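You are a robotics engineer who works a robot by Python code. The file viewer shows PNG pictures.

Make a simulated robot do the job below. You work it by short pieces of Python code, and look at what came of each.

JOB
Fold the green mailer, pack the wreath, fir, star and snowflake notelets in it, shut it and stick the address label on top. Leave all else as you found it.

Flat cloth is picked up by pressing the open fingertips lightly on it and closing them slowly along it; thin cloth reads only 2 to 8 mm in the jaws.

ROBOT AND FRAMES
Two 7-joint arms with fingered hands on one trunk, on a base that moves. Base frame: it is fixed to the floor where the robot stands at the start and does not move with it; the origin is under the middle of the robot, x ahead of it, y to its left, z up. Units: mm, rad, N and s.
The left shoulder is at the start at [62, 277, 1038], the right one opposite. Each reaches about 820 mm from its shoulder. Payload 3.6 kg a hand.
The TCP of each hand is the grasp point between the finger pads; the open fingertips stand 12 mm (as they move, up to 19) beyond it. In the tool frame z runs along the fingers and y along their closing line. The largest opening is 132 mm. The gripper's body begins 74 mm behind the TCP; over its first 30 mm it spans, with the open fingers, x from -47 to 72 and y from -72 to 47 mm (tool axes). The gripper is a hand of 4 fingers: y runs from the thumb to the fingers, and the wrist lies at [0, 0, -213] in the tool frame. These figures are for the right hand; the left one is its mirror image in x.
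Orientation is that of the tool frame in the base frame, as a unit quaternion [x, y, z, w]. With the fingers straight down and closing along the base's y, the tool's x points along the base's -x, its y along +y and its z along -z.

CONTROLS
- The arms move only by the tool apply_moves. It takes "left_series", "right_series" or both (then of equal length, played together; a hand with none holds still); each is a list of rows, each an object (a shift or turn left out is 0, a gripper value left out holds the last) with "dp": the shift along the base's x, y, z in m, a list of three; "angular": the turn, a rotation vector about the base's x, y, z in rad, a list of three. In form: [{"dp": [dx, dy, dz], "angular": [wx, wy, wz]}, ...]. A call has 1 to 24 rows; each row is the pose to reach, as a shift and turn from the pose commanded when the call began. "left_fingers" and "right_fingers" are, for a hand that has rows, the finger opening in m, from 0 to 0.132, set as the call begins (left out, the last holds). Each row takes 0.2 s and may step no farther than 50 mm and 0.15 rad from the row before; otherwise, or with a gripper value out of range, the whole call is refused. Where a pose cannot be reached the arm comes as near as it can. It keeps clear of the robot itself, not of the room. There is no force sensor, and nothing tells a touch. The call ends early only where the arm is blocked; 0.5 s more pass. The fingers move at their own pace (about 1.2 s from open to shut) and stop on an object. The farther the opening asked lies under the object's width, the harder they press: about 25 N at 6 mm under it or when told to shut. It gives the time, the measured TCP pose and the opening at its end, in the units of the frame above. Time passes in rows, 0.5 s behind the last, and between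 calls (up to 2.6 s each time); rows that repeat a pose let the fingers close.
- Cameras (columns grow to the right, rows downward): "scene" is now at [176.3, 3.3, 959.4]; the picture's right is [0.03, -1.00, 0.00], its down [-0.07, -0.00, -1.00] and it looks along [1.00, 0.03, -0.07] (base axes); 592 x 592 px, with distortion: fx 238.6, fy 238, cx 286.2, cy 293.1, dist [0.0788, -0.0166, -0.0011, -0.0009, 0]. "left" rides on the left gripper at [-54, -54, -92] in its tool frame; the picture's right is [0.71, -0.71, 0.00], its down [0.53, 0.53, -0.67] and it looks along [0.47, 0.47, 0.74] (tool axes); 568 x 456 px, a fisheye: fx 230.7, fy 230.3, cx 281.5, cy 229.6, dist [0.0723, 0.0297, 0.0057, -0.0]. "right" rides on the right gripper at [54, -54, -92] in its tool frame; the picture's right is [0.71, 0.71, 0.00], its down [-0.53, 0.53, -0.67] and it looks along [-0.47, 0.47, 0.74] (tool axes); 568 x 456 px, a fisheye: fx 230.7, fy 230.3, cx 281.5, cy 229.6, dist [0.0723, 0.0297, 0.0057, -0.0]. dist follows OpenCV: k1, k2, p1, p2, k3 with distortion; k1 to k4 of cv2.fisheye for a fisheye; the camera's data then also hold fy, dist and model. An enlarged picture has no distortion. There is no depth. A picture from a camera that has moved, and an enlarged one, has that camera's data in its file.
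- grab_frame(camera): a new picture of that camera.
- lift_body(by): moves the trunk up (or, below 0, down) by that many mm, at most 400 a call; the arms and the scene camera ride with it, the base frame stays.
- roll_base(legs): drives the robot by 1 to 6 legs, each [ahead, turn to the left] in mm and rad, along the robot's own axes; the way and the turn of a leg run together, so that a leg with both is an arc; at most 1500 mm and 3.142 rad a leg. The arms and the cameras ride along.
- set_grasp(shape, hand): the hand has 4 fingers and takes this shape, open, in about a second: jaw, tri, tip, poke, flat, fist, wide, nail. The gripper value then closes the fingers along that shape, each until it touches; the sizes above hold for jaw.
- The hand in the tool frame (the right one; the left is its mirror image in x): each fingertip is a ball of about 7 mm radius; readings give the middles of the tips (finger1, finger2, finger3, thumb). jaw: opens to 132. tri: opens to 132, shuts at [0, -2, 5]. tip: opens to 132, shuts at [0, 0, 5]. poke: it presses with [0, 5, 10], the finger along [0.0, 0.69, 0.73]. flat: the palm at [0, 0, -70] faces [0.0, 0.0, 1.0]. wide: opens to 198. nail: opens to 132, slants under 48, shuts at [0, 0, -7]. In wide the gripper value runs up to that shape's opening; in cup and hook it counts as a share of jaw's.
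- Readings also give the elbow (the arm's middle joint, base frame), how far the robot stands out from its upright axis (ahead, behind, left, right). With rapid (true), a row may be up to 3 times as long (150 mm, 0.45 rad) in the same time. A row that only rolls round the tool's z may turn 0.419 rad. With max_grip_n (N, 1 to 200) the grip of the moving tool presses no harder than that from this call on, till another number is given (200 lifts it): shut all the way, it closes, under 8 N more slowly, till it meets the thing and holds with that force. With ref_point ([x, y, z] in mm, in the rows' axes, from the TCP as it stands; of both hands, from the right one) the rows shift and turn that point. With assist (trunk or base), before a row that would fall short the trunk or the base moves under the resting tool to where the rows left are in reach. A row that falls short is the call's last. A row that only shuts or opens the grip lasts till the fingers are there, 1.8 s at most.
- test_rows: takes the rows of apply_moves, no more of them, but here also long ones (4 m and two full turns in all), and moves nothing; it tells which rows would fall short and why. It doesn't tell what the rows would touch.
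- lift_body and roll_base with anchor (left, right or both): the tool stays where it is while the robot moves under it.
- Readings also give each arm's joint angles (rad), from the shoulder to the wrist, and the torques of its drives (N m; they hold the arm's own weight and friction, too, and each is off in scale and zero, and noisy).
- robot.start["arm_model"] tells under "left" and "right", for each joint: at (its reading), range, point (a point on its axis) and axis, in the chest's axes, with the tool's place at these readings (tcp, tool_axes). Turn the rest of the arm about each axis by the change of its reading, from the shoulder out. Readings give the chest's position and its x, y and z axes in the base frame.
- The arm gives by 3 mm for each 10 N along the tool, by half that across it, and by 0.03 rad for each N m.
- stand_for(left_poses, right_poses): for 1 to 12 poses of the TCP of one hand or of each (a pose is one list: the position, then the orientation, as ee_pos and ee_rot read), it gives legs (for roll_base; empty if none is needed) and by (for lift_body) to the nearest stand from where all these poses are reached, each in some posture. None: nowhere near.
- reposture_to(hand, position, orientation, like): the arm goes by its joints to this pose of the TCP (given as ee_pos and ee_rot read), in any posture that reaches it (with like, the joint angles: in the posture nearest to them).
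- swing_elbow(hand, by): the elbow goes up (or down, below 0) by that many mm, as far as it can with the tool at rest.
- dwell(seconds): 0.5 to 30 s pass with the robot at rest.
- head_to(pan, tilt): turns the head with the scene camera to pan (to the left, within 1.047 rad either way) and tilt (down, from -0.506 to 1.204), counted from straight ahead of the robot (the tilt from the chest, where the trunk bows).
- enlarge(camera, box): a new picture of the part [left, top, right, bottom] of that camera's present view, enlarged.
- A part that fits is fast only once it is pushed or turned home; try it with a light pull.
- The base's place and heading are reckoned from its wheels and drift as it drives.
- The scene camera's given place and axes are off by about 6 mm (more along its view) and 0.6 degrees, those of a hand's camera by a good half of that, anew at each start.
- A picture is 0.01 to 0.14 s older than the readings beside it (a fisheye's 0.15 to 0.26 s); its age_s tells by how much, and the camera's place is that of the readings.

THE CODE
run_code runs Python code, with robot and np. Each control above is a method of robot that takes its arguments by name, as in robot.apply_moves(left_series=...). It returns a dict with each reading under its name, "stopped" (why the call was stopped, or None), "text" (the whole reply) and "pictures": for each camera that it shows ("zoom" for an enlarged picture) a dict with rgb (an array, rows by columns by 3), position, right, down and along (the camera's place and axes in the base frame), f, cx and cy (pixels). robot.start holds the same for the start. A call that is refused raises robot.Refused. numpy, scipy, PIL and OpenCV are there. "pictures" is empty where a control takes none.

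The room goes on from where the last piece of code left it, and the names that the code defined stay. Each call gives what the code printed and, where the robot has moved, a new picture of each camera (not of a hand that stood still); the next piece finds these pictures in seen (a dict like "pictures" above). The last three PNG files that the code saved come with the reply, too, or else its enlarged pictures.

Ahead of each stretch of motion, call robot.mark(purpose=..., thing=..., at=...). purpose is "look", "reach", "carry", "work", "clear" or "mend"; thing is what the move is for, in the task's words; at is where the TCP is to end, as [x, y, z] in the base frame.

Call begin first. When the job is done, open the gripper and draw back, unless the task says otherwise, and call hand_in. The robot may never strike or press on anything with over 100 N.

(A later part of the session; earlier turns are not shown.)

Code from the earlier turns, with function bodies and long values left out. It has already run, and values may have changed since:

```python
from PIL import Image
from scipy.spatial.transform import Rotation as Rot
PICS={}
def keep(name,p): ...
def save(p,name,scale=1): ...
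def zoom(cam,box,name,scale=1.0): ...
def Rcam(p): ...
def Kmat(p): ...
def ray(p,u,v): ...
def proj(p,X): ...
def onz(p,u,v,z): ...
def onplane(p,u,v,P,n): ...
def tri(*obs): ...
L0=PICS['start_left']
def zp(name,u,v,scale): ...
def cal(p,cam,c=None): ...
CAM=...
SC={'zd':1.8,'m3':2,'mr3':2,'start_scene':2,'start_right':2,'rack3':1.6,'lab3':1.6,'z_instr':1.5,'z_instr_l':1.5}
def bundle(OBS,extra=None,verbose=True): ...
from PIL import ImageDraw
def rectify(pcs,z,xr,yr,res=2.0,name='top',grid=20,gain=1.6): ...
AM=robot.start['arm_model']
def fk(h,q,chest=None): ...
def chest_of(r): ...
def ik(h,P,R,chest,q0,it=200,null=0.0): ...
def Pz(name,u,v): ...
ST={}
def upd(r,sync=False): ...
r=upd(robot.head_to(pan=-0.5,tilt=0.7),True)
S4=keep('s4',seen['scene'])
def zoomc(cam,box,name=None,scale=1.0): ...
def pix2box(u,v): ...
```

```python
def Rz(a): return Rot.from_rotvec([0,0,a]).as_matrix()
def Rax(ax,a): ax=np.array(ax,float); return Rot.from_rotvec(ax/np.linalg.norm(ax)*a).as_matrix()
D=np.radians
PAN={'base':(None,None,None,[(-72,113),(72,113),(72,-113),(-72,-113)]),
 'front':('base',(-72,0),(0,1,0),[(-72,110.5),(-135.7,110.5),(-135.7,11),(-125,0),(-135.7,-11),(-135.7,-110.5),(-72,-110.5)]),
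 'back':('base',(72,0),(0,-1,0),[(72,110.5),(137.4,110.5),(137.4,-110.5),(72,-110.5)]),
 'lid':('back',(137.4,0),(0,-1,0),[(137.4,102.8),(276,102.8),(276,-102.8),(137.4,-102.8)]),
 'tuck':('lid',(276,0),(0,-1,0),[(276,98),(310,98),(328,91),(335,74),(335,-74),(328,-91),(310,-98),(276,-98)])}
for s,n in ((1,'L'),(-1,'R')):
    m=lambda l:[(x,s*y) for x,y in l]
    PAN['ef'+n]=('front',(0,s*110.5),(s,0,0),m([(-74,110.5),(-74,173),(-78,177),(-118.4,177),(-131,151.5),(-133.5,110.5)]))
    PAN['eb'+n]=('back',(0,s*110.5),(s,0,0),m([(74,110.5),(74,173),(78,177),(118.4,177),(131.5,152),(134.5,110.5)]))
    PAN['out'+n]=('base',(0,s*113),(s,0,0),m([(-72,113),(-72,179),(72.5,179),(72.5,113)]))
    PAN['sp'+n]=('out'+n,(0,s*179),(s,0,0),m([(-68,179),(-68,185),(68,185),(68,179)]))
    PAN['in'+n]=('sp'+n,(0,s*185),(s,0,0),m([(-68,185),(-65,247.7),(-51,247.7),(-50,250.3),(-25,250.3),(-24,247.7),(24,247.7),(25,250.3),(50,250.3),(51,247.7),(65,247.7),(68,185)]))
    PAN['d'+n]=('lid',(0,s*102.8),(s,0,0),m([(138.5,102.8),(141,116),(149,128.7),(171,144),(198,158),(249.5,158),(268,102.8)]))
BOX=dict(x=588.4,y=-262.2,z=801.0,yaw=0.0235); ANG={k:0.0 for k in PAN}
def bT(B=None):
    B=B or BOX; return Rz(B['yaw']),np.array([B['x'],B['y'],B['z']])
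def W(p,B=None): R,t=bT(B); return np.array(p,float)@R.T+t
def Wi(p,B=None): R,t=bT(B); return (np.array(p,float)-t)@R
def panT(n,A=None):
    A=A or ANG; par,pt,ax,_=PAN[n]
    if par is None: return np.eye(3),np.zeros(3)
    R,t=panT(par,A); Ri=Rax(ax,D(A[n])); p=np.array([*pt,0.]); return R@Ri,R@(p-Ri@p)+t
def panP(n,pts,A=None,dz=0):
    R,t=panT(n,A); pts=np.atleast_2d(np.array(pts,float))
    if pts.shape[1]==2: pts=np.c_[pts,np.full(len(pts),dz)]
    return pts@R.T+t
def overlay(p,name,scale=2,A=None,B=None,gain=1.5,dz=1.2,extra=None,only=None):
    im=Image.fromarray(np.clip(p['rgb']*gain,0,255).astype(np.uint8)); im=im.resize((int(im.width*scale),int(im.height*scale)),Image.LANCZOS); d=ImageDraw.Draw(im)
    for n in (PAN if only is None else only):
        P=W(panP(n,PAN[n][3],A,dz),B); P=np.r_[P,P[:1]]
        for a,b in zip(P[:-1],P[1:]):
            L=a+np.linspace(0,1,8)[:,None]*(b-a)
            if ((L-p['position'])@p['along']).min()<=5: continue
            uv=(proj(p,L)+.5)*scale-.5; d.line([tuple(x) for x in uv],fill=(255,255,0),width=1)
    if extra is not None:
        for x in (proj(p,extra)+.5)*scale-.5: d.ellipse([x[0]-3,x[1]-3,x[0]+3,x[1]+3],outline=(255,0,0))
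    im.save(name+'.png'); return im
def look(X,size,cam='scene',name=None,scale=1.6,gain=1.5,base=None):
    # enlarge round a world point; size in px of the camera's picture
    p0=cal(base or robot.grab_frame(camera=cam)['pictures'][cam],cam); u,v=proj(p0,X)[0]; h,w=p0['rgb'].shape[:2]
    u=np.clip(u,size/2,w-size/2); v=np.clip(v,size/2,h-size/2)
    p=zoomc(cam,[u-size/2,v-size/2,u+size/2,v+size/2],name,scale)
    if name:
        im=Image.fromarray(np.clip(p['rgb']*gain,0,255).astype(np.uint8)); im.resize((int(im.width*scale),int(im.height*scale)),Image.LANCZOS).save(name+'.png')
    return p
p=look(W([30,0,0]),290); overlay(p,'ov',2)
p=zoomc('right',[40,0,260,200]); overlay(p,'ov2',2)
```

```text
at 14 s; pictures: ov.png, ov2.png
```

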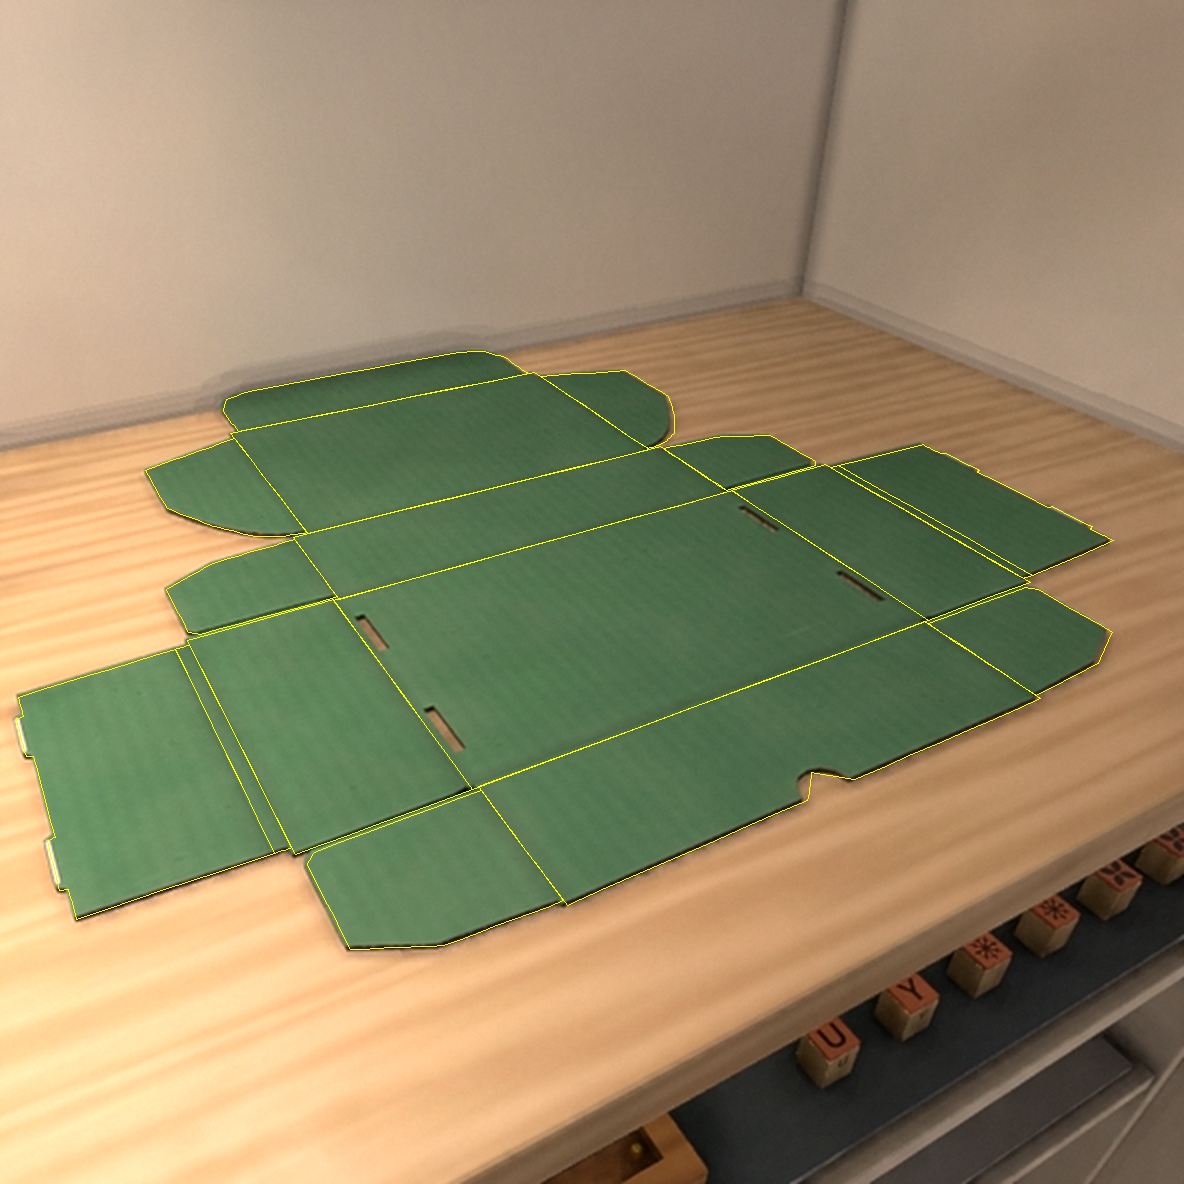

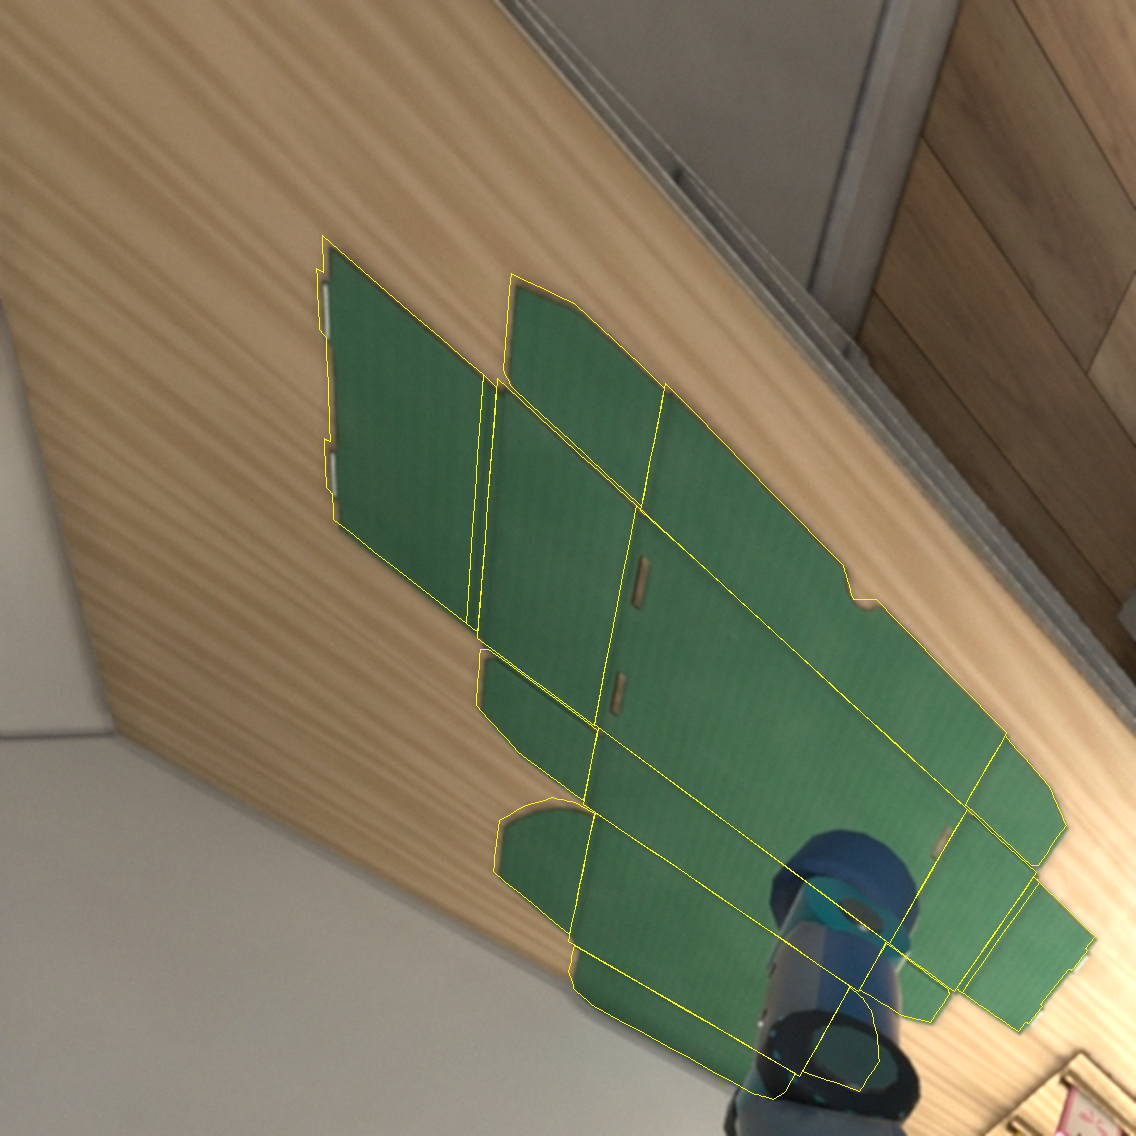

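```python
from scipy.spatial.transform import Slerp
from scipy.ndimage import gaussian_filter1d
def unit(v): v=np.array(v,float); return v/np.linalg.norm(v)
def zdir(tilt,az):  # tool z for a hand whose wrist leans by tilt (deg) toward azimuth az (deg)
    t,a=D(tilt),D(az); return -np.array([np.sin(t)*np.cos(a),np.sin(t)*np.sin(a),np.cos(t)])
def ori_y(z,y):
    z=unit(z); y=np.array(y,float); y=unit(y-z*(y@z)); return np.c_[np.cross(y,z),y,z]
def ori_cam(h,z,c):
    z=unit(z); c=np.array(c,float); c=unit(c-z*(c@z)); B=np.c_[c,np.cross(z,c),z]
    ct=unit([1,-1,0]) if h=='right' else unit([-1,-1,0]); zt=np.array([0,0,1.]); A=np.c_[ct,np.cross(zt,ct),zt]; return B@A.T
def at(P,R,ref=(0,0,0)): return (np.array(P,float)-R@np.array(ref,float),R)
def dense(wps,ref=(0,0,0),v=40,w=0.13,smooth=0.0):
    # wps: list of (tcp,R[,v]); returns dense poses and a time (in rows) for each
    ref=np.array(ref,float); Ps=[];Qs=[];T=[0.]
    for i,(a,b) in enumerate(zip(wps[:-1],wps[1:])):
        pa,pb=a[0]+a[1]@ref,b[0]+b[1]@ref; rv=Rot.from_matrix(b[1]@a[1].T).as_rotvec(); vv=b[2] if len(b)>2 else v
        dt=max(np.linalg.norm(pb-pa)/vv,np.linalg.norm(b[0]-a[0])/45,np.linalg.norm(rv)/w,1e-3); n=max(1,int(np.ceil(dt*20)))
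        for k in range(0 if i==0 else 1,n+1):
            s=k/n; Ps.append(pa+s*(pb-pa)); Qs.append(Rot.from_rotvec(s*rv).as_matrix()@a[1])
            if k>0: T.append(T[-1]+dt/n)
    return np.array(Ps),Rot.from_matrix(np.array(Qs)),np.array(T)
def path(h,wps,ref=(0,0,0),v=40,w=0.13,n=None,smooth=0.0,start=None):
    start=start or ST['cmd_'+h]
    Ps,Qs,T=dense([start[:2]]+list(wps),ref,v,w); n=max(n or 0,int(np.ceil(T[-1]-1e-6)),1); ts=np.linspace(0,T[-1],n*10+1)
    P=np.c_[[np.interp(ts,T,Ps[:,i]) for i in range(3)]].T; Q=Slerp(T,Qs)(np.clip(ts,0,T[-1]))
    if smooth>0:
        m=len(P); pad=int(smooth*40)+1; pad=min(pad,m-1)
        ext=np.r_[2*P[0]-P[pad:0:-1],P,2*P[-1]-P[-2:-pad-2:-1]]; P=gaussian_filter1d(ext,smooth*10,axis=0)[pad:pad+m]
    out=[]
    for i in range(10,len(P),10):
        R=Q[i].as_matrix(); out.append((P[i]-R@np.array(ref,float),R))
    return out
def rows_of(poses,c): return [{'dp':((p-c[0])/1000).round(6).tolist(),'angular':Rot.from_matrix(R@c[1].T).as_rotvec().round(6).tolist()} for p,R in poses]
def padto(a,n): return None if a is None else list(a)+[a[-1]]*(n-len(a))
def test(L=None,R=None):
    n=max(len(x) for x in (L,R) if x is not None); L,R=padto(L,n),padto(R,n); idx=sorted(set(np.linspace(0,n-1,min(n,24)).round().astype(int))); kw={}
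    if L: kw['left_series']=rows_of([L[i] for i in idx],ST['cmd_left'])
    if R: kw['right_series']=rows_of([R[i] for i in idx],ST['cmd_right'])
    t=robot.test_rows(**kw); print(n,'rows:',t['text'].split('\n')[0] if t['text'].startswith('every') else t['text']); return t['text'].startswith('every')
def tips(h,r=None):
    r=r or ST['r']; return np.array(r[h+'_fingertips'])@Rot.from_quat(r[h+'_ee_rot']).as_matrix().T+np.array(r[h+'_ee_pos'])
def status(hs=('left','right')):
    r=ST['r']
    for h in hs:
        c=ST['cmd_'+h]; e=np.array(r[h+'_ee_pos'])-c[0]; er=Rot.from_matrix(Rot.from_quat(r[h+'_ee_rot']).as_matrix()@c[1].T).as_rotvec()
        print(h,'pos',r[h+'_ee_pos'],'err',e,'rot err',np.round(er,3).tolist(),'w',r[h+'_width'],'elbow',r[h+'_elbow'],'\n   q',r[h+'_joint angles'],'tau',r[h+'_joint torques'],'\n   tips tool',r[h+'_fingertips'],'\n   tips box',Wi(tips(h)).round(1).tolist())
    print('t',r['time'],'chest',r['chest position'],'stopped',r['stopped'])
def run(L=None,R=None,lf=None,rf=None,quiet=False,**kw0):
    n=max(len(x) for x in (L,R) if x is not None); L,R=padto(L,n),padto(R,n); k=int(np.ceil(n/24)); cuts=np.linspace(0,n,k+1).round().astype(int)
    for a,b in zip(cuts[:-1],cuts[1:]):
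        kw=dict(kw0)
        if L: kw['left_series']=rows_of(L[a:b],ST['cmd_left'])
        if R: kw['right_series']=rows_of(R[a:b],ST['cmd_right'])
        if lf is not None and a==0: kw['left_fingers']=lf/1000
        if rf is not None and a==0: kw['right_fingers']=rf/1000
        r=robot.apply_moves(**kw); ST['r']=r
        if L: ST['cmd_left']=L[b-1][:2]
        if R: ST['cmd_right']=R[b-1][:2]
        if r['stopped']:
            print('STOPPED',r['stopped']); print(r['text']); break
    if not quiet: status([h for h,x in (('left',L),('right',R)) if x])
    return r
def preview(h,poses,every=4):
    q=np.array(ST['r'][h+'_joint angles']); ch=chest_of(ST['r'])
    for i,(p,R) in enumerate(poses):
        q,ep,er,pts=ik(h,p,R,ch,q)
        if i%every==0 or i==len(poses)-1 or ep>2: print(i,'tcp',p.round(),'q',q.round(2).tolist(),'elbow',pts[3].round(),'wrist',pts[5].round(),'err',round(ep,1),round(er,3))
# left: two lower fingertips on the base
def holdR(h,tilt,az,cam): return ori_cam(h,zdir(tilt,az),cam)
def lowref(R,r=37,zt=12):
    T=np.array([[r,0,zt],[0,r,zt],[-r,0,zt],[0,-r,zt]],float); i=np.argsort((T@R.T)[:,2])[:2]; return T[i].mean(0)
az=125; RL0=holdR('left',45,az,[np.cos(D(az+90)),np.sin(D(az+90)),0]); refL=lowref(RL0); print(refL)
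PL=W([-5,35,0]); PL[2]=802.3+7
Lp=path('left',[at(PL+[-50,110,170],RL0,refL),at(PL+[0,0,25],RL0,refL)],ref=refL,smooth=1.5,v=45,w=0.145)
RR0=ori_y(zdir(20,200),[1,0,0])
Rp=path('right',[at([400,-290,1100],ori_y(zdir(10,200),[.7,.7,0])),at([350,-300,880],RR0)],smooth=1.5,n=len(Lp))
preview('left',Lp); preview('right',Rp); test(Lp,Rp)
```

```text
[ 18.5 -18.5  12. ]
0 tcp [ 468.  246. 1172.] q [1.44, 1.15, -0.7, 2.06, -1.22, 1.96, -0.38] elbow [ 369.  493. 1258.] wrist [ 455.  248. 1384.] err 0.0 0.0
4 tcp [ 496.  126. 1120.] q [1.44, 0.85, -0.82, 2.16, -1.62, 1.78, -0.62] elbow [ 425.  423. 1223.] wrist [ 434.  151. 1322.] err 0.0 0.0
8 tcp [ 519.    6. 1068.] q [1.41, 0.6, -1.02, 2.1, -2.02, 1.53, -0.98] elbow [ 451.  356. 1184.] wrist [ 428.   75. 1248.] err 0.0 0.0
12 tcp [ 538. -108. 1008.] q [1.37, 0.39, -1.21, 1.86, -2.3, 1.12, -1.43] elbow [ 455.  297. 1143.] wrist [ 449.    8. 1162.] err 0.0 0.0
16 tcp [ 577. -211.  894.] q [1.3, 0.01, -1.36, 1.22, -2.39, 0.78, -1.64] elbow [ 428.  192. 1090.] wrist [ 491.  -87. 1045.] err 0.0 0.0
17 tcp [ 588. -236.  861.] q [1.29, -0.13, -1.38, 0.95, -2.34, 0.66, -1.74] elbow [ 408.  153. 1080.] wrist [ 502. -112. 1012.] err 0.0 0.0
0 tcp [ 396.  -50. 1232.] q [1.82, 0.57, -0.77, 1.86, 2.04, -1.98, 0.36] elbow [ 442. -306. 1314.] wrist [ 394.  -52. 1445.] err 0.0 0.0
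4 tcp [ 398. -159. 1172.] q [1.56, 0.94, -0.69, 2.25, 2.02, -1.9, 0.57] elbow [ 412. -433. 1270.] wrist [ 382. -169. 1384.] err 0.0 0.0
8 tcp [ 398. -261. 1109.] q [1.18, 1.37, -0.54, 2.48, 1.9, -1.74, 0.57] elbow [ 308. -544. 1235.] wrist [ 366. -273. 1319.] err 0.0 0.0
10 tcp [ 392. -287. 1066.] q [0.72, 1.14, -0.13, 2.51, 1.71, -2.01, 0.67] elbow [ 303. -540. 1121.] wrist [ 366. -306. 1278.] err 9.3 0.022
11 tcp [ 386. -291. 1041.] q [0.59, 1.1, -0.09, 2.51, 1.61, -2.01, 0.68] elbow [ 285. -541. 1092.] wrist [ 370. -317. 1254.] err 18.5 0.043
12 tcp [ 380. -294. 1014.] q [0.46, 1.04, -0.06, 2.51, 1.49, -2.01, 0.68] elbow [ 265. -538. 1061.] wrist [ 372. -325. 1226.] err 26.9 0.063
13 tcp [ 374. -295.  987.] q [0.34, 0.96, -0.03, 2.51, 1.35, -2.01, 0.68] elbow [ 242. -530. 1028.] wrist [ 372. -333. 1195.] err 33.7 0.079
14 tcp [ 368. -296.  961.] q [0.21, 0.87, -0.01, 2.51, 1.19, -2.01, 0.65] elbow [ 212. -515.  992.] wrist [ 367. -338. 1162.] err 38.7 0.088
15 tcp [ 362. -298.  934.] q [0.07, 0.76, 0.0, 2.51, 1.02, -1.98, 0.6] elbow [ 177. -496.  961.] wrist [ 357. -343. 1128.] err 41.4 0.089
16 tcp [ 356. -299.  907.] q [-0.06, 0.67, 0.0, 2.51, 0.85, -1.92, 0.55] elbow [ 135. -475.  939.] wrist [ 342. -345. 1093.] err 41.6 0.081
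17 tcp [ 350. -300.  880.] q [-0.2, 0.55, 0.0, 2.51, 0.68, -1.84, 0.5] elbow [  90. -445.  920.] wrist [ 322. -344. 1061.] err 38.5 0.065
18 rows: right hand would fall short: row 10, 11, 12, 13, 14, 15, 16, 17, 18 (row 10: joint 4, 6 at its end (1 is at the shoulder); short by 7.0 mm and 0.017 rad; the last pose is in reach with the trunk moved by 50.0 mm; with assist the robot looks for a place from which the rows are in reach)
left fingertips at the last pose, as now bent (base frame): [[569.0, -299.0, 895.0], [653.0, -239.0, 895.0], [611.0, -180.0, 822.0], [527.0, -239.0, 822.0]]
right fingertips at the last pose, as now bent (base frame): [[350.0, -229.0, 885.0], [418.0, -303.0, 899.0], [349.0, -372.0, 868.0], [280.0, -297.0, 853.0]]
at 14 s; pictures: scene
```

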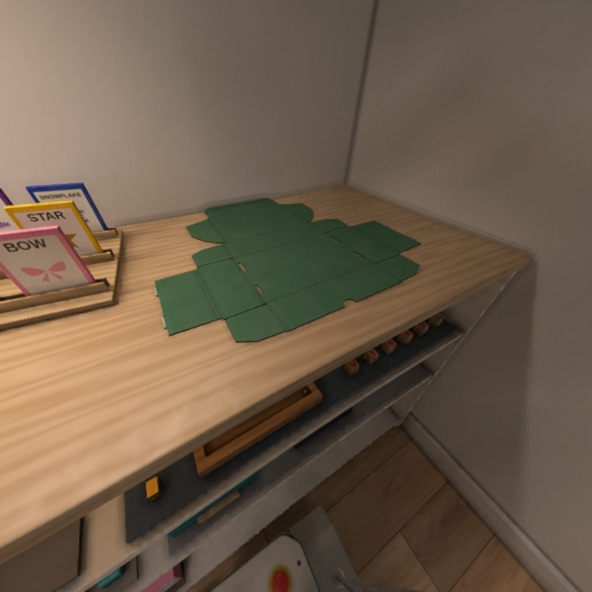

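```python
RR0=ori_y(zdir(5,250),[1,0,0])
Rp=path('right',[at([490,-260,1110],ori_y(zdir(5,220),[.7,.7,0])),at([440,-370,900],RR0)],smooth=1.5,n=len(Lp))
preview('right',Rp,3); test(Lp,Rp)
print(np.round([np.linalg.norm(a[0]-b[0]) for a,b in zip(Lp,Rp)]))
# preview the later front-wall poses
ext=path('right',[at([350,-230,850],RR0),at([355,-215,792],RR0),at([385,-215,840],RR0),at([440,-215,850],RR0)],start=Rp[-1])
preview('right',Rp+ext,2)
```

```text
0 tcp [ 405.  -47. 1233.] q [1.82, 0.56, -0.78, 1.81, 2.03, -1.99, 0.32] elbow [ 443. -303. 1313.] wrist [ 405.  -48. 1446.] err 0.0 0.0
3 tcp [ 434. -119. 1191.] q [1.64, 0.79, -0.77, 1.99, 1.98, -1.95, 0.42] elbow [ 433. -386. 1277.] wrist [ 430. -126. 1404.] err 0.0 0.0
6 tcp [ 463. -192. 1149.] q [1.45, 1.02, -0.75, 2.09, 1.88, -1.9, 0.44] elbow [ 399. -461. 1244.] wrist [ 454. -202. 1361.] err 0.0 0.0
9 tcp [ 481. -257. 1099.] q [1.23, 1.22, -0.73, 2.14, 1.77, -1.8, 0.45] elbow [ 349. -517. 1219.] wrist [ 467. -269. 1311.] err 0.0 0.0
12 tcp [ 470. -303. 1028.] q [0.99, 1.37, -0.74, 2.22, 1.66, -1.62, 0.59] elbow [ 298. -553. 1199.] wrist [ 460. -316. 1240.] err 0.0 0.0
15 tcp [ 452. -343.  951.] q [0.75, 1.48, -0.79, 2.25, 1.52, -1.41, 0.75] elbow [ 252. -574. 1188.] wrist [ 444. -359. 1163.] err 0.0 0.0
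17 tcp [ 440. -370.  900.] q [0.6, 1.52, -0.83, 2.21, 1.43, -1.27, 0.85] elbow [ 229. -581. 1180.] wrist [ 434. -388. 1112.] err 0.0 0.0
18 rows: every row is in reach
[305. 299. 293. 287. 280. 274. 267. 261. 252. 242. 230. 218. 207. 199. 196. 196. 199. 204.]
0 tcp [ 405.  -47. 1233.] q [1.82, 0.56, -0.78, 1.81, 2.03, -1.99, 0.32] elbow [ 443. -303. 1313.] wrist [ 405.  -48. 1446.] err 0.0 0.0
2 tcp [ 425.  -95. 1205.] q [1.7, 0.71, -0.77, 1.94, 2.0, -1.97, 0.4] elbow [ 439. -359. 1289.] wrist [ 422. -100. 1418.] err 0.0 0.0
4 tcp [ 444. -144. 1177.] q [1.58, 0.87, -0.76, 2.04, 1.95, -1.94, 0.44] elbow [ 424. -413. 1266.] wrist [ 438. -151. 1390.] err 0.0 0.0
6 tcp [ 463. -192. 1149.] q [1.45, 1.02, -0.75, 2.09, 1.88, -1.9, 0.44] elbow [ 399. -461. 1244.] wrist [ 454. -202. 1361.] err 0.0 0.0
8 tcp [ 478. -238. 1118.] q [1.31, 1.16, -0.73, 2.12, 1.81, -1.84, 0.44] elbow [ 366. -501. 1226.] wrist [ 465. -249. 1330.] err 0.0 0.0
10 tcp [ 480. -274. 1077.] q [1.16, 1.27, -0.73, 2.17, 1.74, -1.75, 0.49] elbow [ 332. -531. 1211.] wrist [ 467. -287. 1289.] err 0.0 0.0
12 tcp [ 470. -303. 1028.] q [0.99, 1.37, -0.74, 2.22, 1.66, -1.62, 0.59] elbow [ 298. -553. 1199.] wrist [ 460. -316. 1240.] err 0.0 0.0
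14 tcp [ 458. -330.  977.] q [0.83, 1.45, -0.77, 2.25, 1.57, -1.48, 0.7] elbow [ 266. -568. 1191.] wrist [ 450. -345. 1189.] err 0.0 0.0
16 tcp [ 446. -357.  926.] q [0.67, 1.5, -0.81, 2.23, 1.48, -1.34, 0.8] elbow [ 240. -578. 1184.] wrist [ 439. -373. 1138.] err 0.0 0.0
18 tcp [ 420. -339.  889.] q [0.6, 1.46, -0.86, 2.31, 1.34, -1.29, 0.99] elbow [ 237. -577. 1164.] wrist [ 414. -356. 1101.] err 0.0 0.0
20 tcp [ 380. -277.  867.] q [0.6, 1.28, -0.95, 2.45, 1.14, -1.4, 1.27] elbow [ 262. -559. 1114.] wrist [ 374. -294. 1079.] err 0.0 0.0
22 tcp [ 352. -225.  832.] q [0.57, 1.05, -1.08, 2.47, 0.92, -1.51, 1.43] elbow [ 282. -525. 1053.] wrist [ 345. -243. 1044.] err 0.0 0.0
24 tcp [ 374. -215.  822.] q [0.6, 1.0, -1.09, 2.38, 0.93, -1.51, 1.4] elbow [ 295. -512. 1045.] wrist [ 367. -233. 1034.] err 0.0 0.0
26 tcp [ 440. -215.  850.] q [0.74, 0.98, -1.01, 2.21, 1.11, -1.52, 1.28] elbow [ 326. -501. 1066.] wrist [ 434. -233. 1062.] err 0.0 0.0
at 14 s; pictures: scene
```

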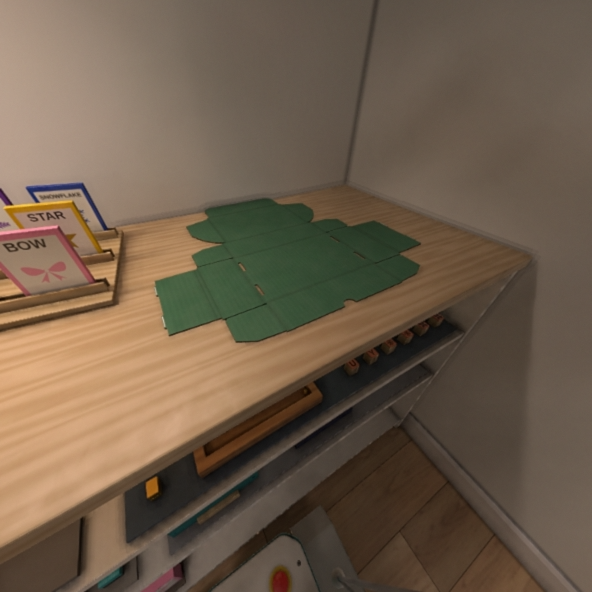

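```python
p=zoomc('scene',[370,370,590,590],'sk',1.6); Image.fromarray(np.clip(p['rgb']*2.0,0,255).astype(np.uint8)).resize((947,947),Image.LANCZOS).save('sk.png')
p=zoomc('scene',[440,200,590,350],'sk2',1.6); Image.fromarray(np.clip(p['rgb']*2.0,0,255).astype(np.uint8)).resize((947,947),Image.LANCZOS).save('sk2.png')
```

```text
at 14 s; pictures: sk.png, sk2.png
```

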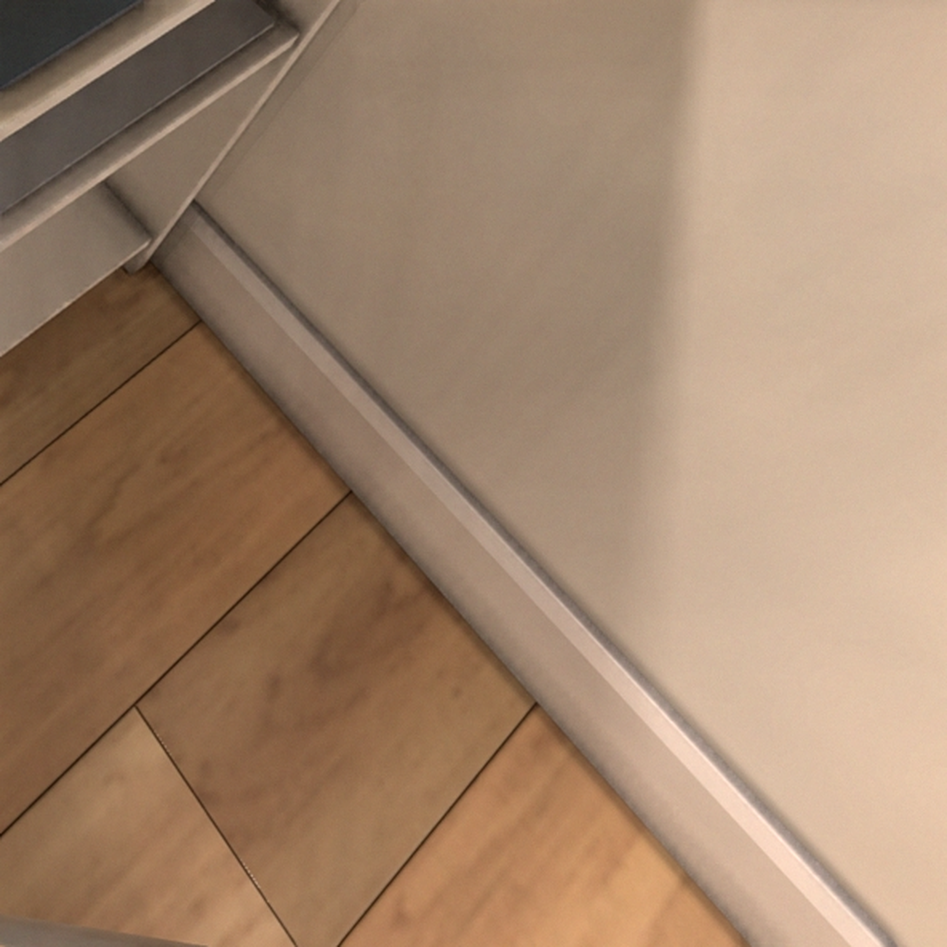

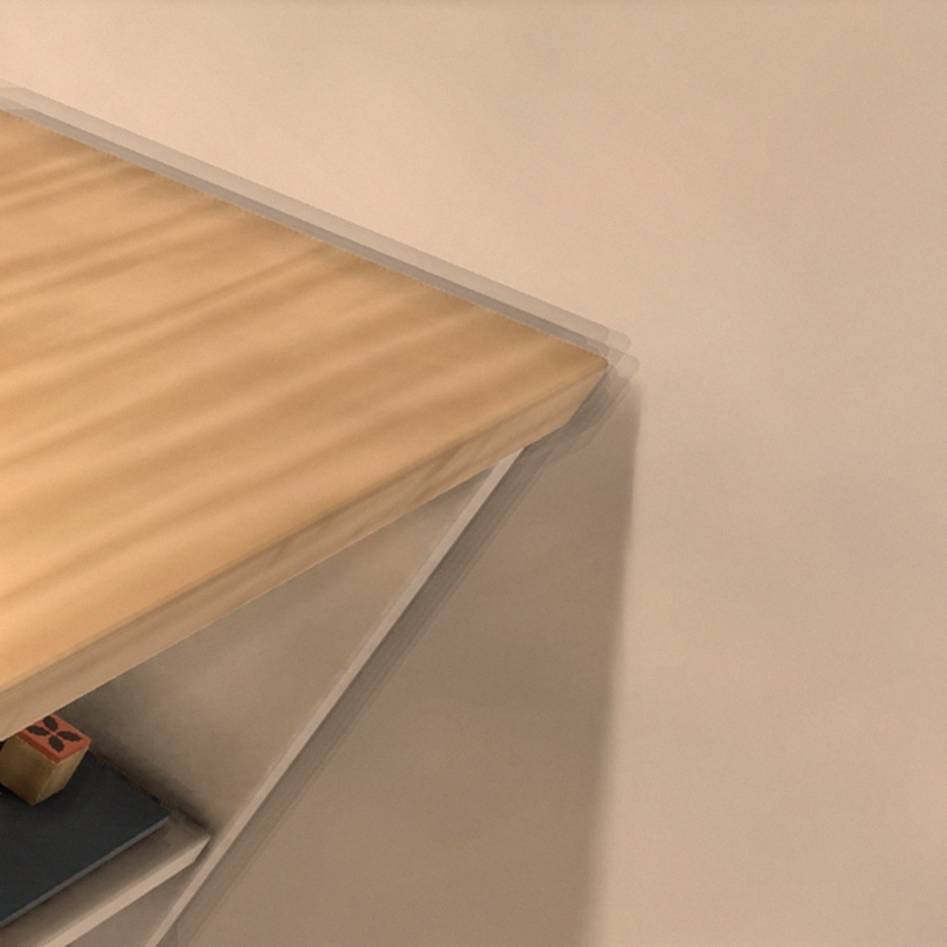

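```python
for uv in ((150,263),(353,492),(537,703),(748,940),(135,272)): print(onz(*Pz('sk',*uv),0))
for uv in ((607,361),(0,110),(0,688),(400,462)): print(onz(*Pz('sk2',*uv),799.5))
S4c=cal(S4,'scene'); print([onz(S4c,*uv,799.5) for uv in ((0,546),(150,457),(300,373))])
```

```text
[ 404.8 -653.2    0. ]
[ 208.5 -661.2    0. ]
[  68.6 -665.     0. ]
[ -58.  -670.9    0. ]
[ 405.7 -635.4    0. ]
[ 402.7 -644.4  799.5]
[ 609.8 -638.5  799.5]
[ 394.2 -359.6  799.5]
[ 402.1 -534.7  799.5]
[array([379.7, 109.1, 799.5]), array([386.2,  16.9, 799.5]), array([ 391.8, -138. ,  799.5])]
at 14 s; pictures: none, as the robot has not moved
```

```python
robot.mark(purpose="reach",thing="green mailer",at=[float(x) for x in Lp[-1][0].round()])
r=upd(robot.set_grasp(shape='poke',hand='right')); status(['right'])
Rp=path('right',[at([480,-200,1150],ori_y(zdir(5,220),[.7,.7,0])),at([470,-300,1010],RR0)],smooth=1.5,v=45,w=0.14)
print(len(Rp),len(Lp))
if test(Lp,Rp): r=run(Lp,Rp,lf=60)
```

```text
right pos [395.8, -22.3, 1246.7] err [ 0.   0.  -0.1] rot err [0.0, 0.0, 0.0] w 0.0 elbow [436.7, -276.0, 1327.4] 
   q [1.89, 0.485, -0.773, 1.74, 2.039, -2.009, 0.279] tau [14.17, 5.16, 6.13, -2.48, 0.01, 0.04, -0.06] 
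   tips tool [[16.3, 0.2, -23.7], [0.3, 17.3, -25.1], [-16.3, -0.4, -24.2], [0.0, 3.8, 4.1]] 
   tips box [[-203.1, 244.9, 469.5], [-186.8, 261.7, 470.8], [-170.5, 243.6, 469.8], [-186.9, 248.2, 441.6]]
t 15.4 chest [109.3, 1.1, 1183.9] stopped None
12 18
18 rows: every row is in reach
left pos [589.0, -235.5, 861.4] err [0.7 0.  0.1] rot err [-0.001, -0.002, -0.001] w 59.5 elbow [416.7, 152.4, 1095.9] 
   q [1.353, -0.101, -1.477, 0.981, -2.292, 0.623, -1.648] tau [14.47, 1.47, 2.93, 0.56, -0.22, -0.43, 0.05] 
   tips tool [[-37.3, 0.5, 5.3], [0.1, 37.0, 5.1], [37.0, -0.5, 4.8], [-0.1, -36.5, 5.0]] 
   tips box [[-8.0, -6.6, 75.6], [35.3, 22.8, 75.3], [14.3, 53.7, 38.3], [-28.4, 24.6, 38.6]]
right pos [468.3, -299.8, 1011.0] err [-1.7  0.2  1. ] rot err [-0.006, 0.002, -0.003] w 0.0 elbow [294.5, -548.8, 1255.8] 
   q [1.351, 1.48, -1.243, 2.238, 1.728, -1.372, 1.054] tau [11.52, 4.47, 6.52, -1.56, 0.06, 0.17, -0.03] 
   tips tool [[18.4, -0.3, -27.5], [0.5, 19.1, -27.9], [-19.0, 0.1, -27.4], [-1.1, -0.3, 4.9]] 
   tips box [[-121.6, -18.5, 238.8], [-102.7, -36.9, 238.4], [-122.2, -55.8, 235.9], [-121.1, -35.5, 205.0]]
t 20.2 chest [110.0, 0.2, 1181.7] stopped None
at 20 s; pictures: scene, right, left
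```

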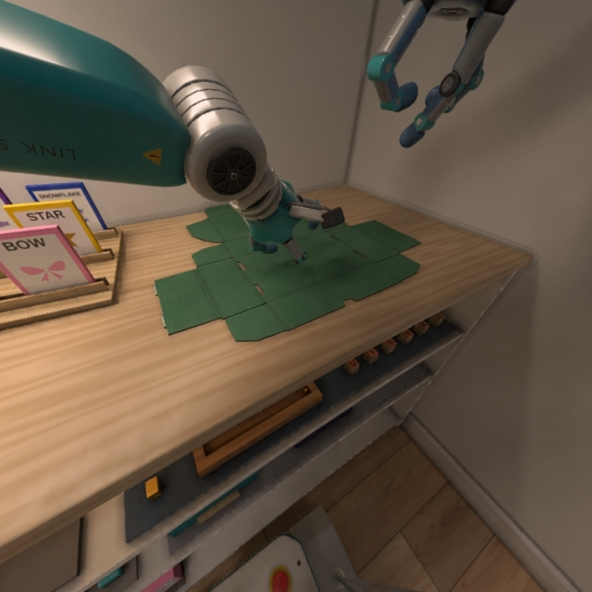

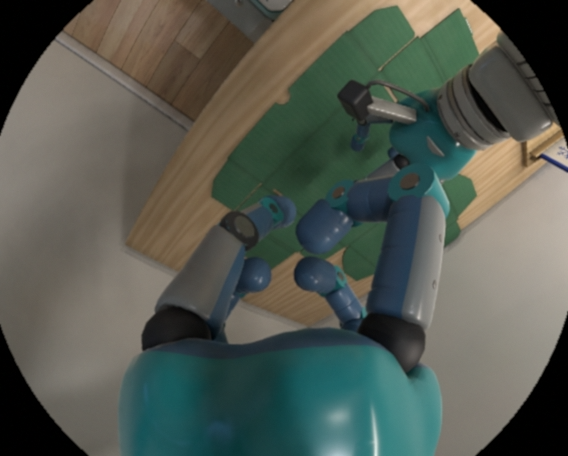

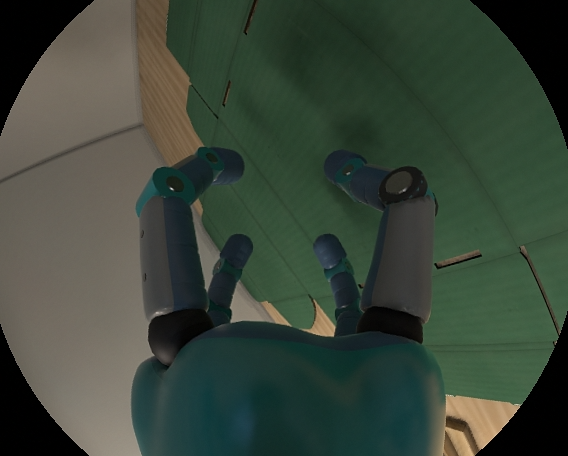

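```python
S5=keep('s5',seen['scene']);R5=keep('r5',seen['right']);L5=keep('l5',seen['left']); r5=ST['r']
def show(p,name,scale=1.6,gain=1.5,extra=None):
    overlay(p,name,scale,gain=gain,only=[],extra=extra)
p=zoomc('scene',[355,0,515,160],'pk',1.6); show(p,'pk',gain=2,extra=tips('right'))
p=zoomc('scene',[385,105,435,155],'pk2',1.6); show(p,'pk2',gain=2.2,extra=tips('right'))
p=zoomc('right',[270,170,390,290],'pk3',1.6); show(p,'pk3',gain=1.6,extra=tips('right'))
```

```text
at 20 s; pictures: pk.png, pk2.png, pk3.png
```

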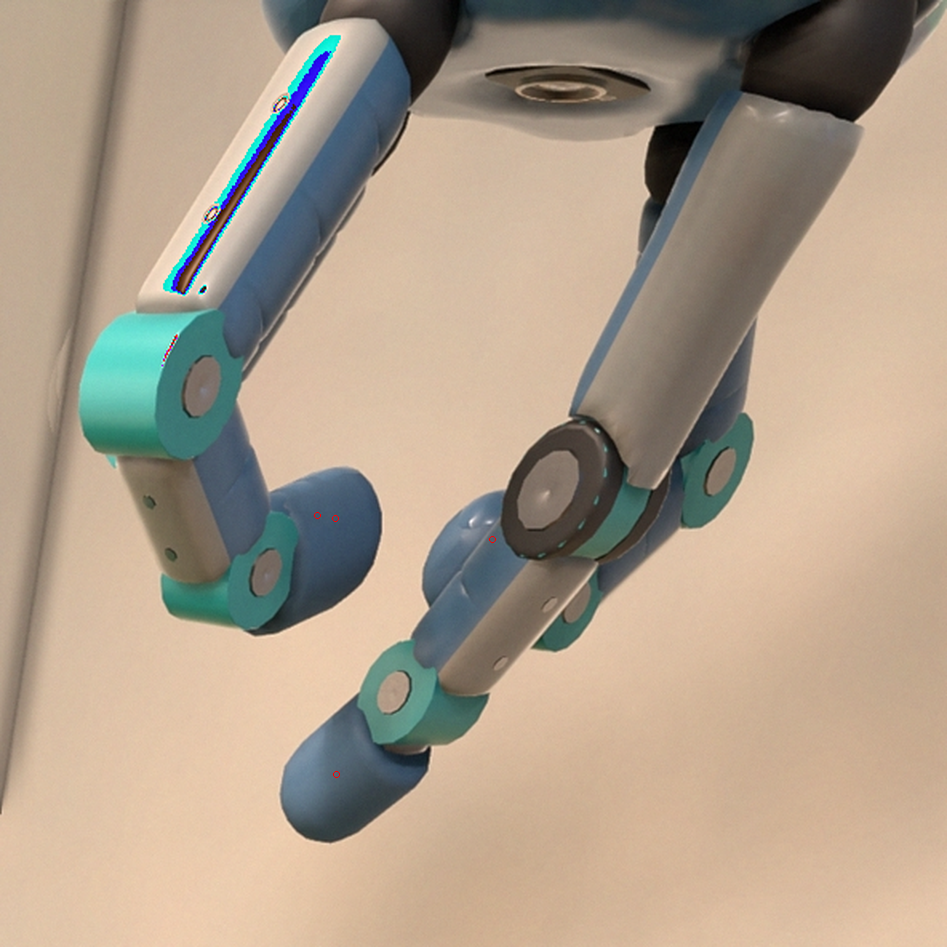

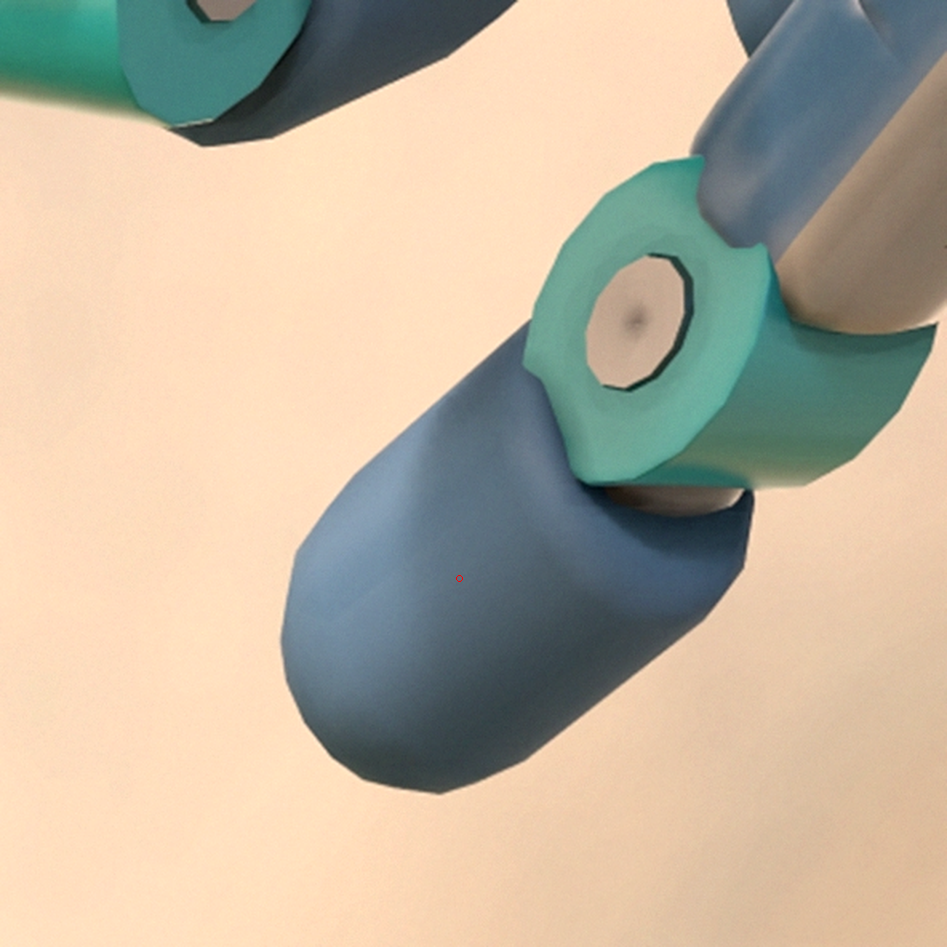

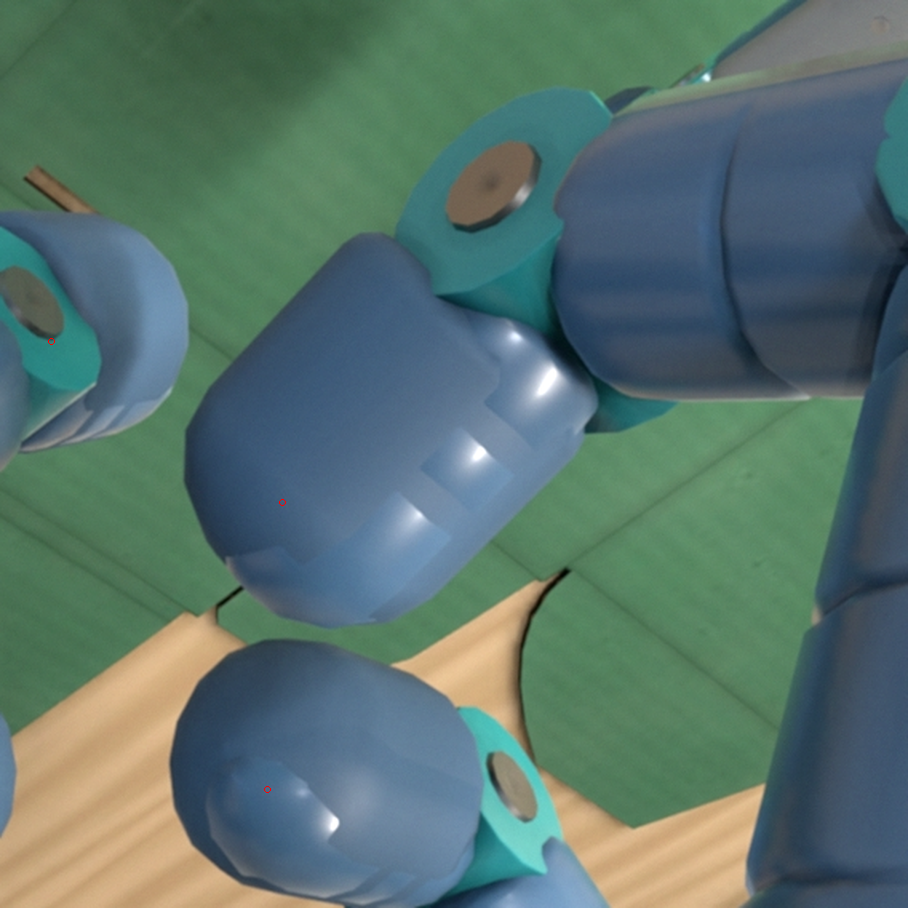

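```python
def toolT(h,r=None):
    r=r or ST['r']; return np.array(r[h+'_ee_pos']),Rot.from_quat(r[h+'_ee_rot']).as_matrix()
P,R=toolT('right'); camt=(cal(S5,'scene')['position']-P)@R; print('cam in tool',camt)
for n,uv in dict(tPIP=(545,490),tDIP=(393,692),tbase=(830,45)).items():
    off=0 if n=='tbase' else 8; print(n,(onplane(*Pz('pk',*uv),P+R@[off*np.sign(camt[0]),0,0],R[:,0])-P)@R)
for n,uv in dict(PIP=(202,385),DIP=(265,573),tip=(335,515),base=(385,15)).items():
    off=0 if n in('tip','base') else 7; print(n,(onplane(*Pz('pk',*uv),P+R@[0,off*np.sign(camt[1]),0],R[:,1])-P)@R)
print('tipc',(onplane(*Pz('pk2',425,650),P,R[:,0])-P)@R)
P,R=toolT('left'); Lc=cal(L5,'left'); camt=(Lc['position']-P)@R
print((onplane(Lc,401,184,P+R@[-8,0,0],R[:,0])-P)@R,(onplane(Lc,348,169,P+R@[-7,0,0],R[:,0])-P)@R,(onplane(Lc,174,184,P+R@[0,-7,0],R[:,1])-P)@R,(onplane(Lc,212,158,P+R@[0,-7,0],R[:,1])-P)@R)
P,R=toolT('left',robot.start); Lc=cal(L0,'left')
print((onplane(Lc,408,180,P+R@[-8,0,0],R[:,0])-P)@R,(onplane(Lc,404,129,P+R@[-7,0,0],R[:,0])-P)@R,(onplane(Lc,159,179,P+R@[0,-7,0],R[:,1])-P)@R,(onplane(Lc,165,129,P+R@[0,-7,0],R[:,1])-P)@R)
p=zoomc('right',[320,50,500,230],'lh',1.6); show(p,'lh',gain=1.5,extra=np.r_[tips('left'),[cal(L5,'left')['position']]])
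p=zoomc('scene',[220,160,360,300],'lh2',1.6); show(p,'lh2',gain=1.8,extra=np.r_[tips('left'),[cal(L5,'left')['position']]])
```

```text
cam in tool [ 250.  -200.9  -23.7]
tPIP [  8.  -25.4 -32.8]
tDIP [  8.  -12.6  -7.9]
tbase [  0.  -34.8 -74.9]
PIP [ 58.7  -7.  -38.8]
DIP [ 37.1  -7.  -20.5]
tip [ 18.5   0.  -27.9]
base [ 37.3   0.  -75. ]
tipc [ 0.  -0.6  8.2]
[ -8.  -55.4 -42.9] [ -7.  -43.4 -17.3] [-51.4  -7.  -37.6] [-45.2  -7.  -10.4]
[ -8.  -56.6 -38.4] [ -7.  -67.9 -12.4] [-58.2  -7.  -39.2] [-68.2  -7.  -14.9]
at 20 s; pictures: lh.png, lh2.png
```

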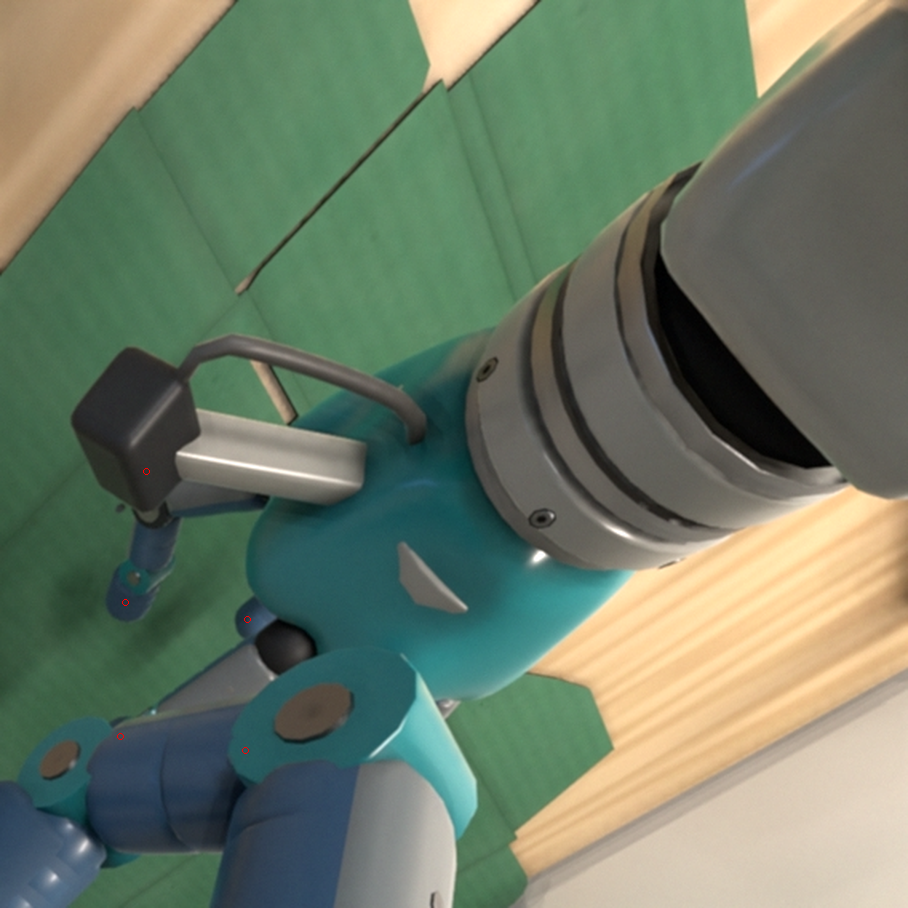

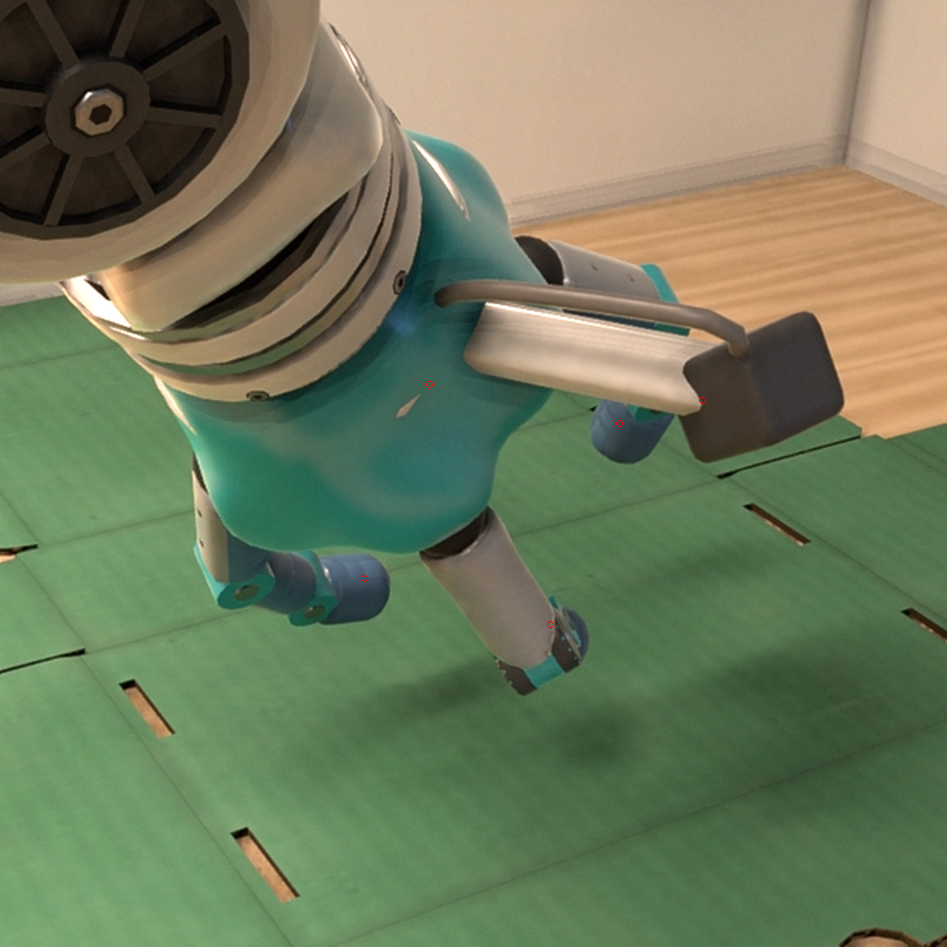

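```python
def shifted(h,d): c=ST['cmd_'+h]; return (c[0]+np.array(d,float),c[1])
robot.mark(purpose="reach",thing="green mailer",at=[588,-235,829])
r=run(path('left',[shifted('left',[0,0,-24])+(24,),shifted('left',[0,0,-32.5])+(5,)]))
```

```text
left pos [588.1, -235.4, 847.4] err [-0.2  0.1 18.6] rot err [-0.001, -0.002, -0.001] w 59.5 elbow [413.8, 147.3, 1087.6] 
   q [1.332, -0.12, -1.492, 0.942, -2.3, 0.595, -1.655] tau [13.64, 0.62, 2.55, 0.24, -0.28, -0.48, 0.08] 
   tips tool [[-37.3, 0.5, 5.3], [0.1, 37.0, 5.1], [37.0, -0.5, 4.8], [-0.1, -36.5, 5.0]] 
   tips box [[-8.9, -6.5, 61.6], [34.4, 22.9, 61.3], [13.4, 53.9, 24.3], [-29.3, 24.7, 24.6]]
t 20.8 chest [110.1, -0.0, 1181.7] stopped None
at 21 s; pictures: scene, left
```

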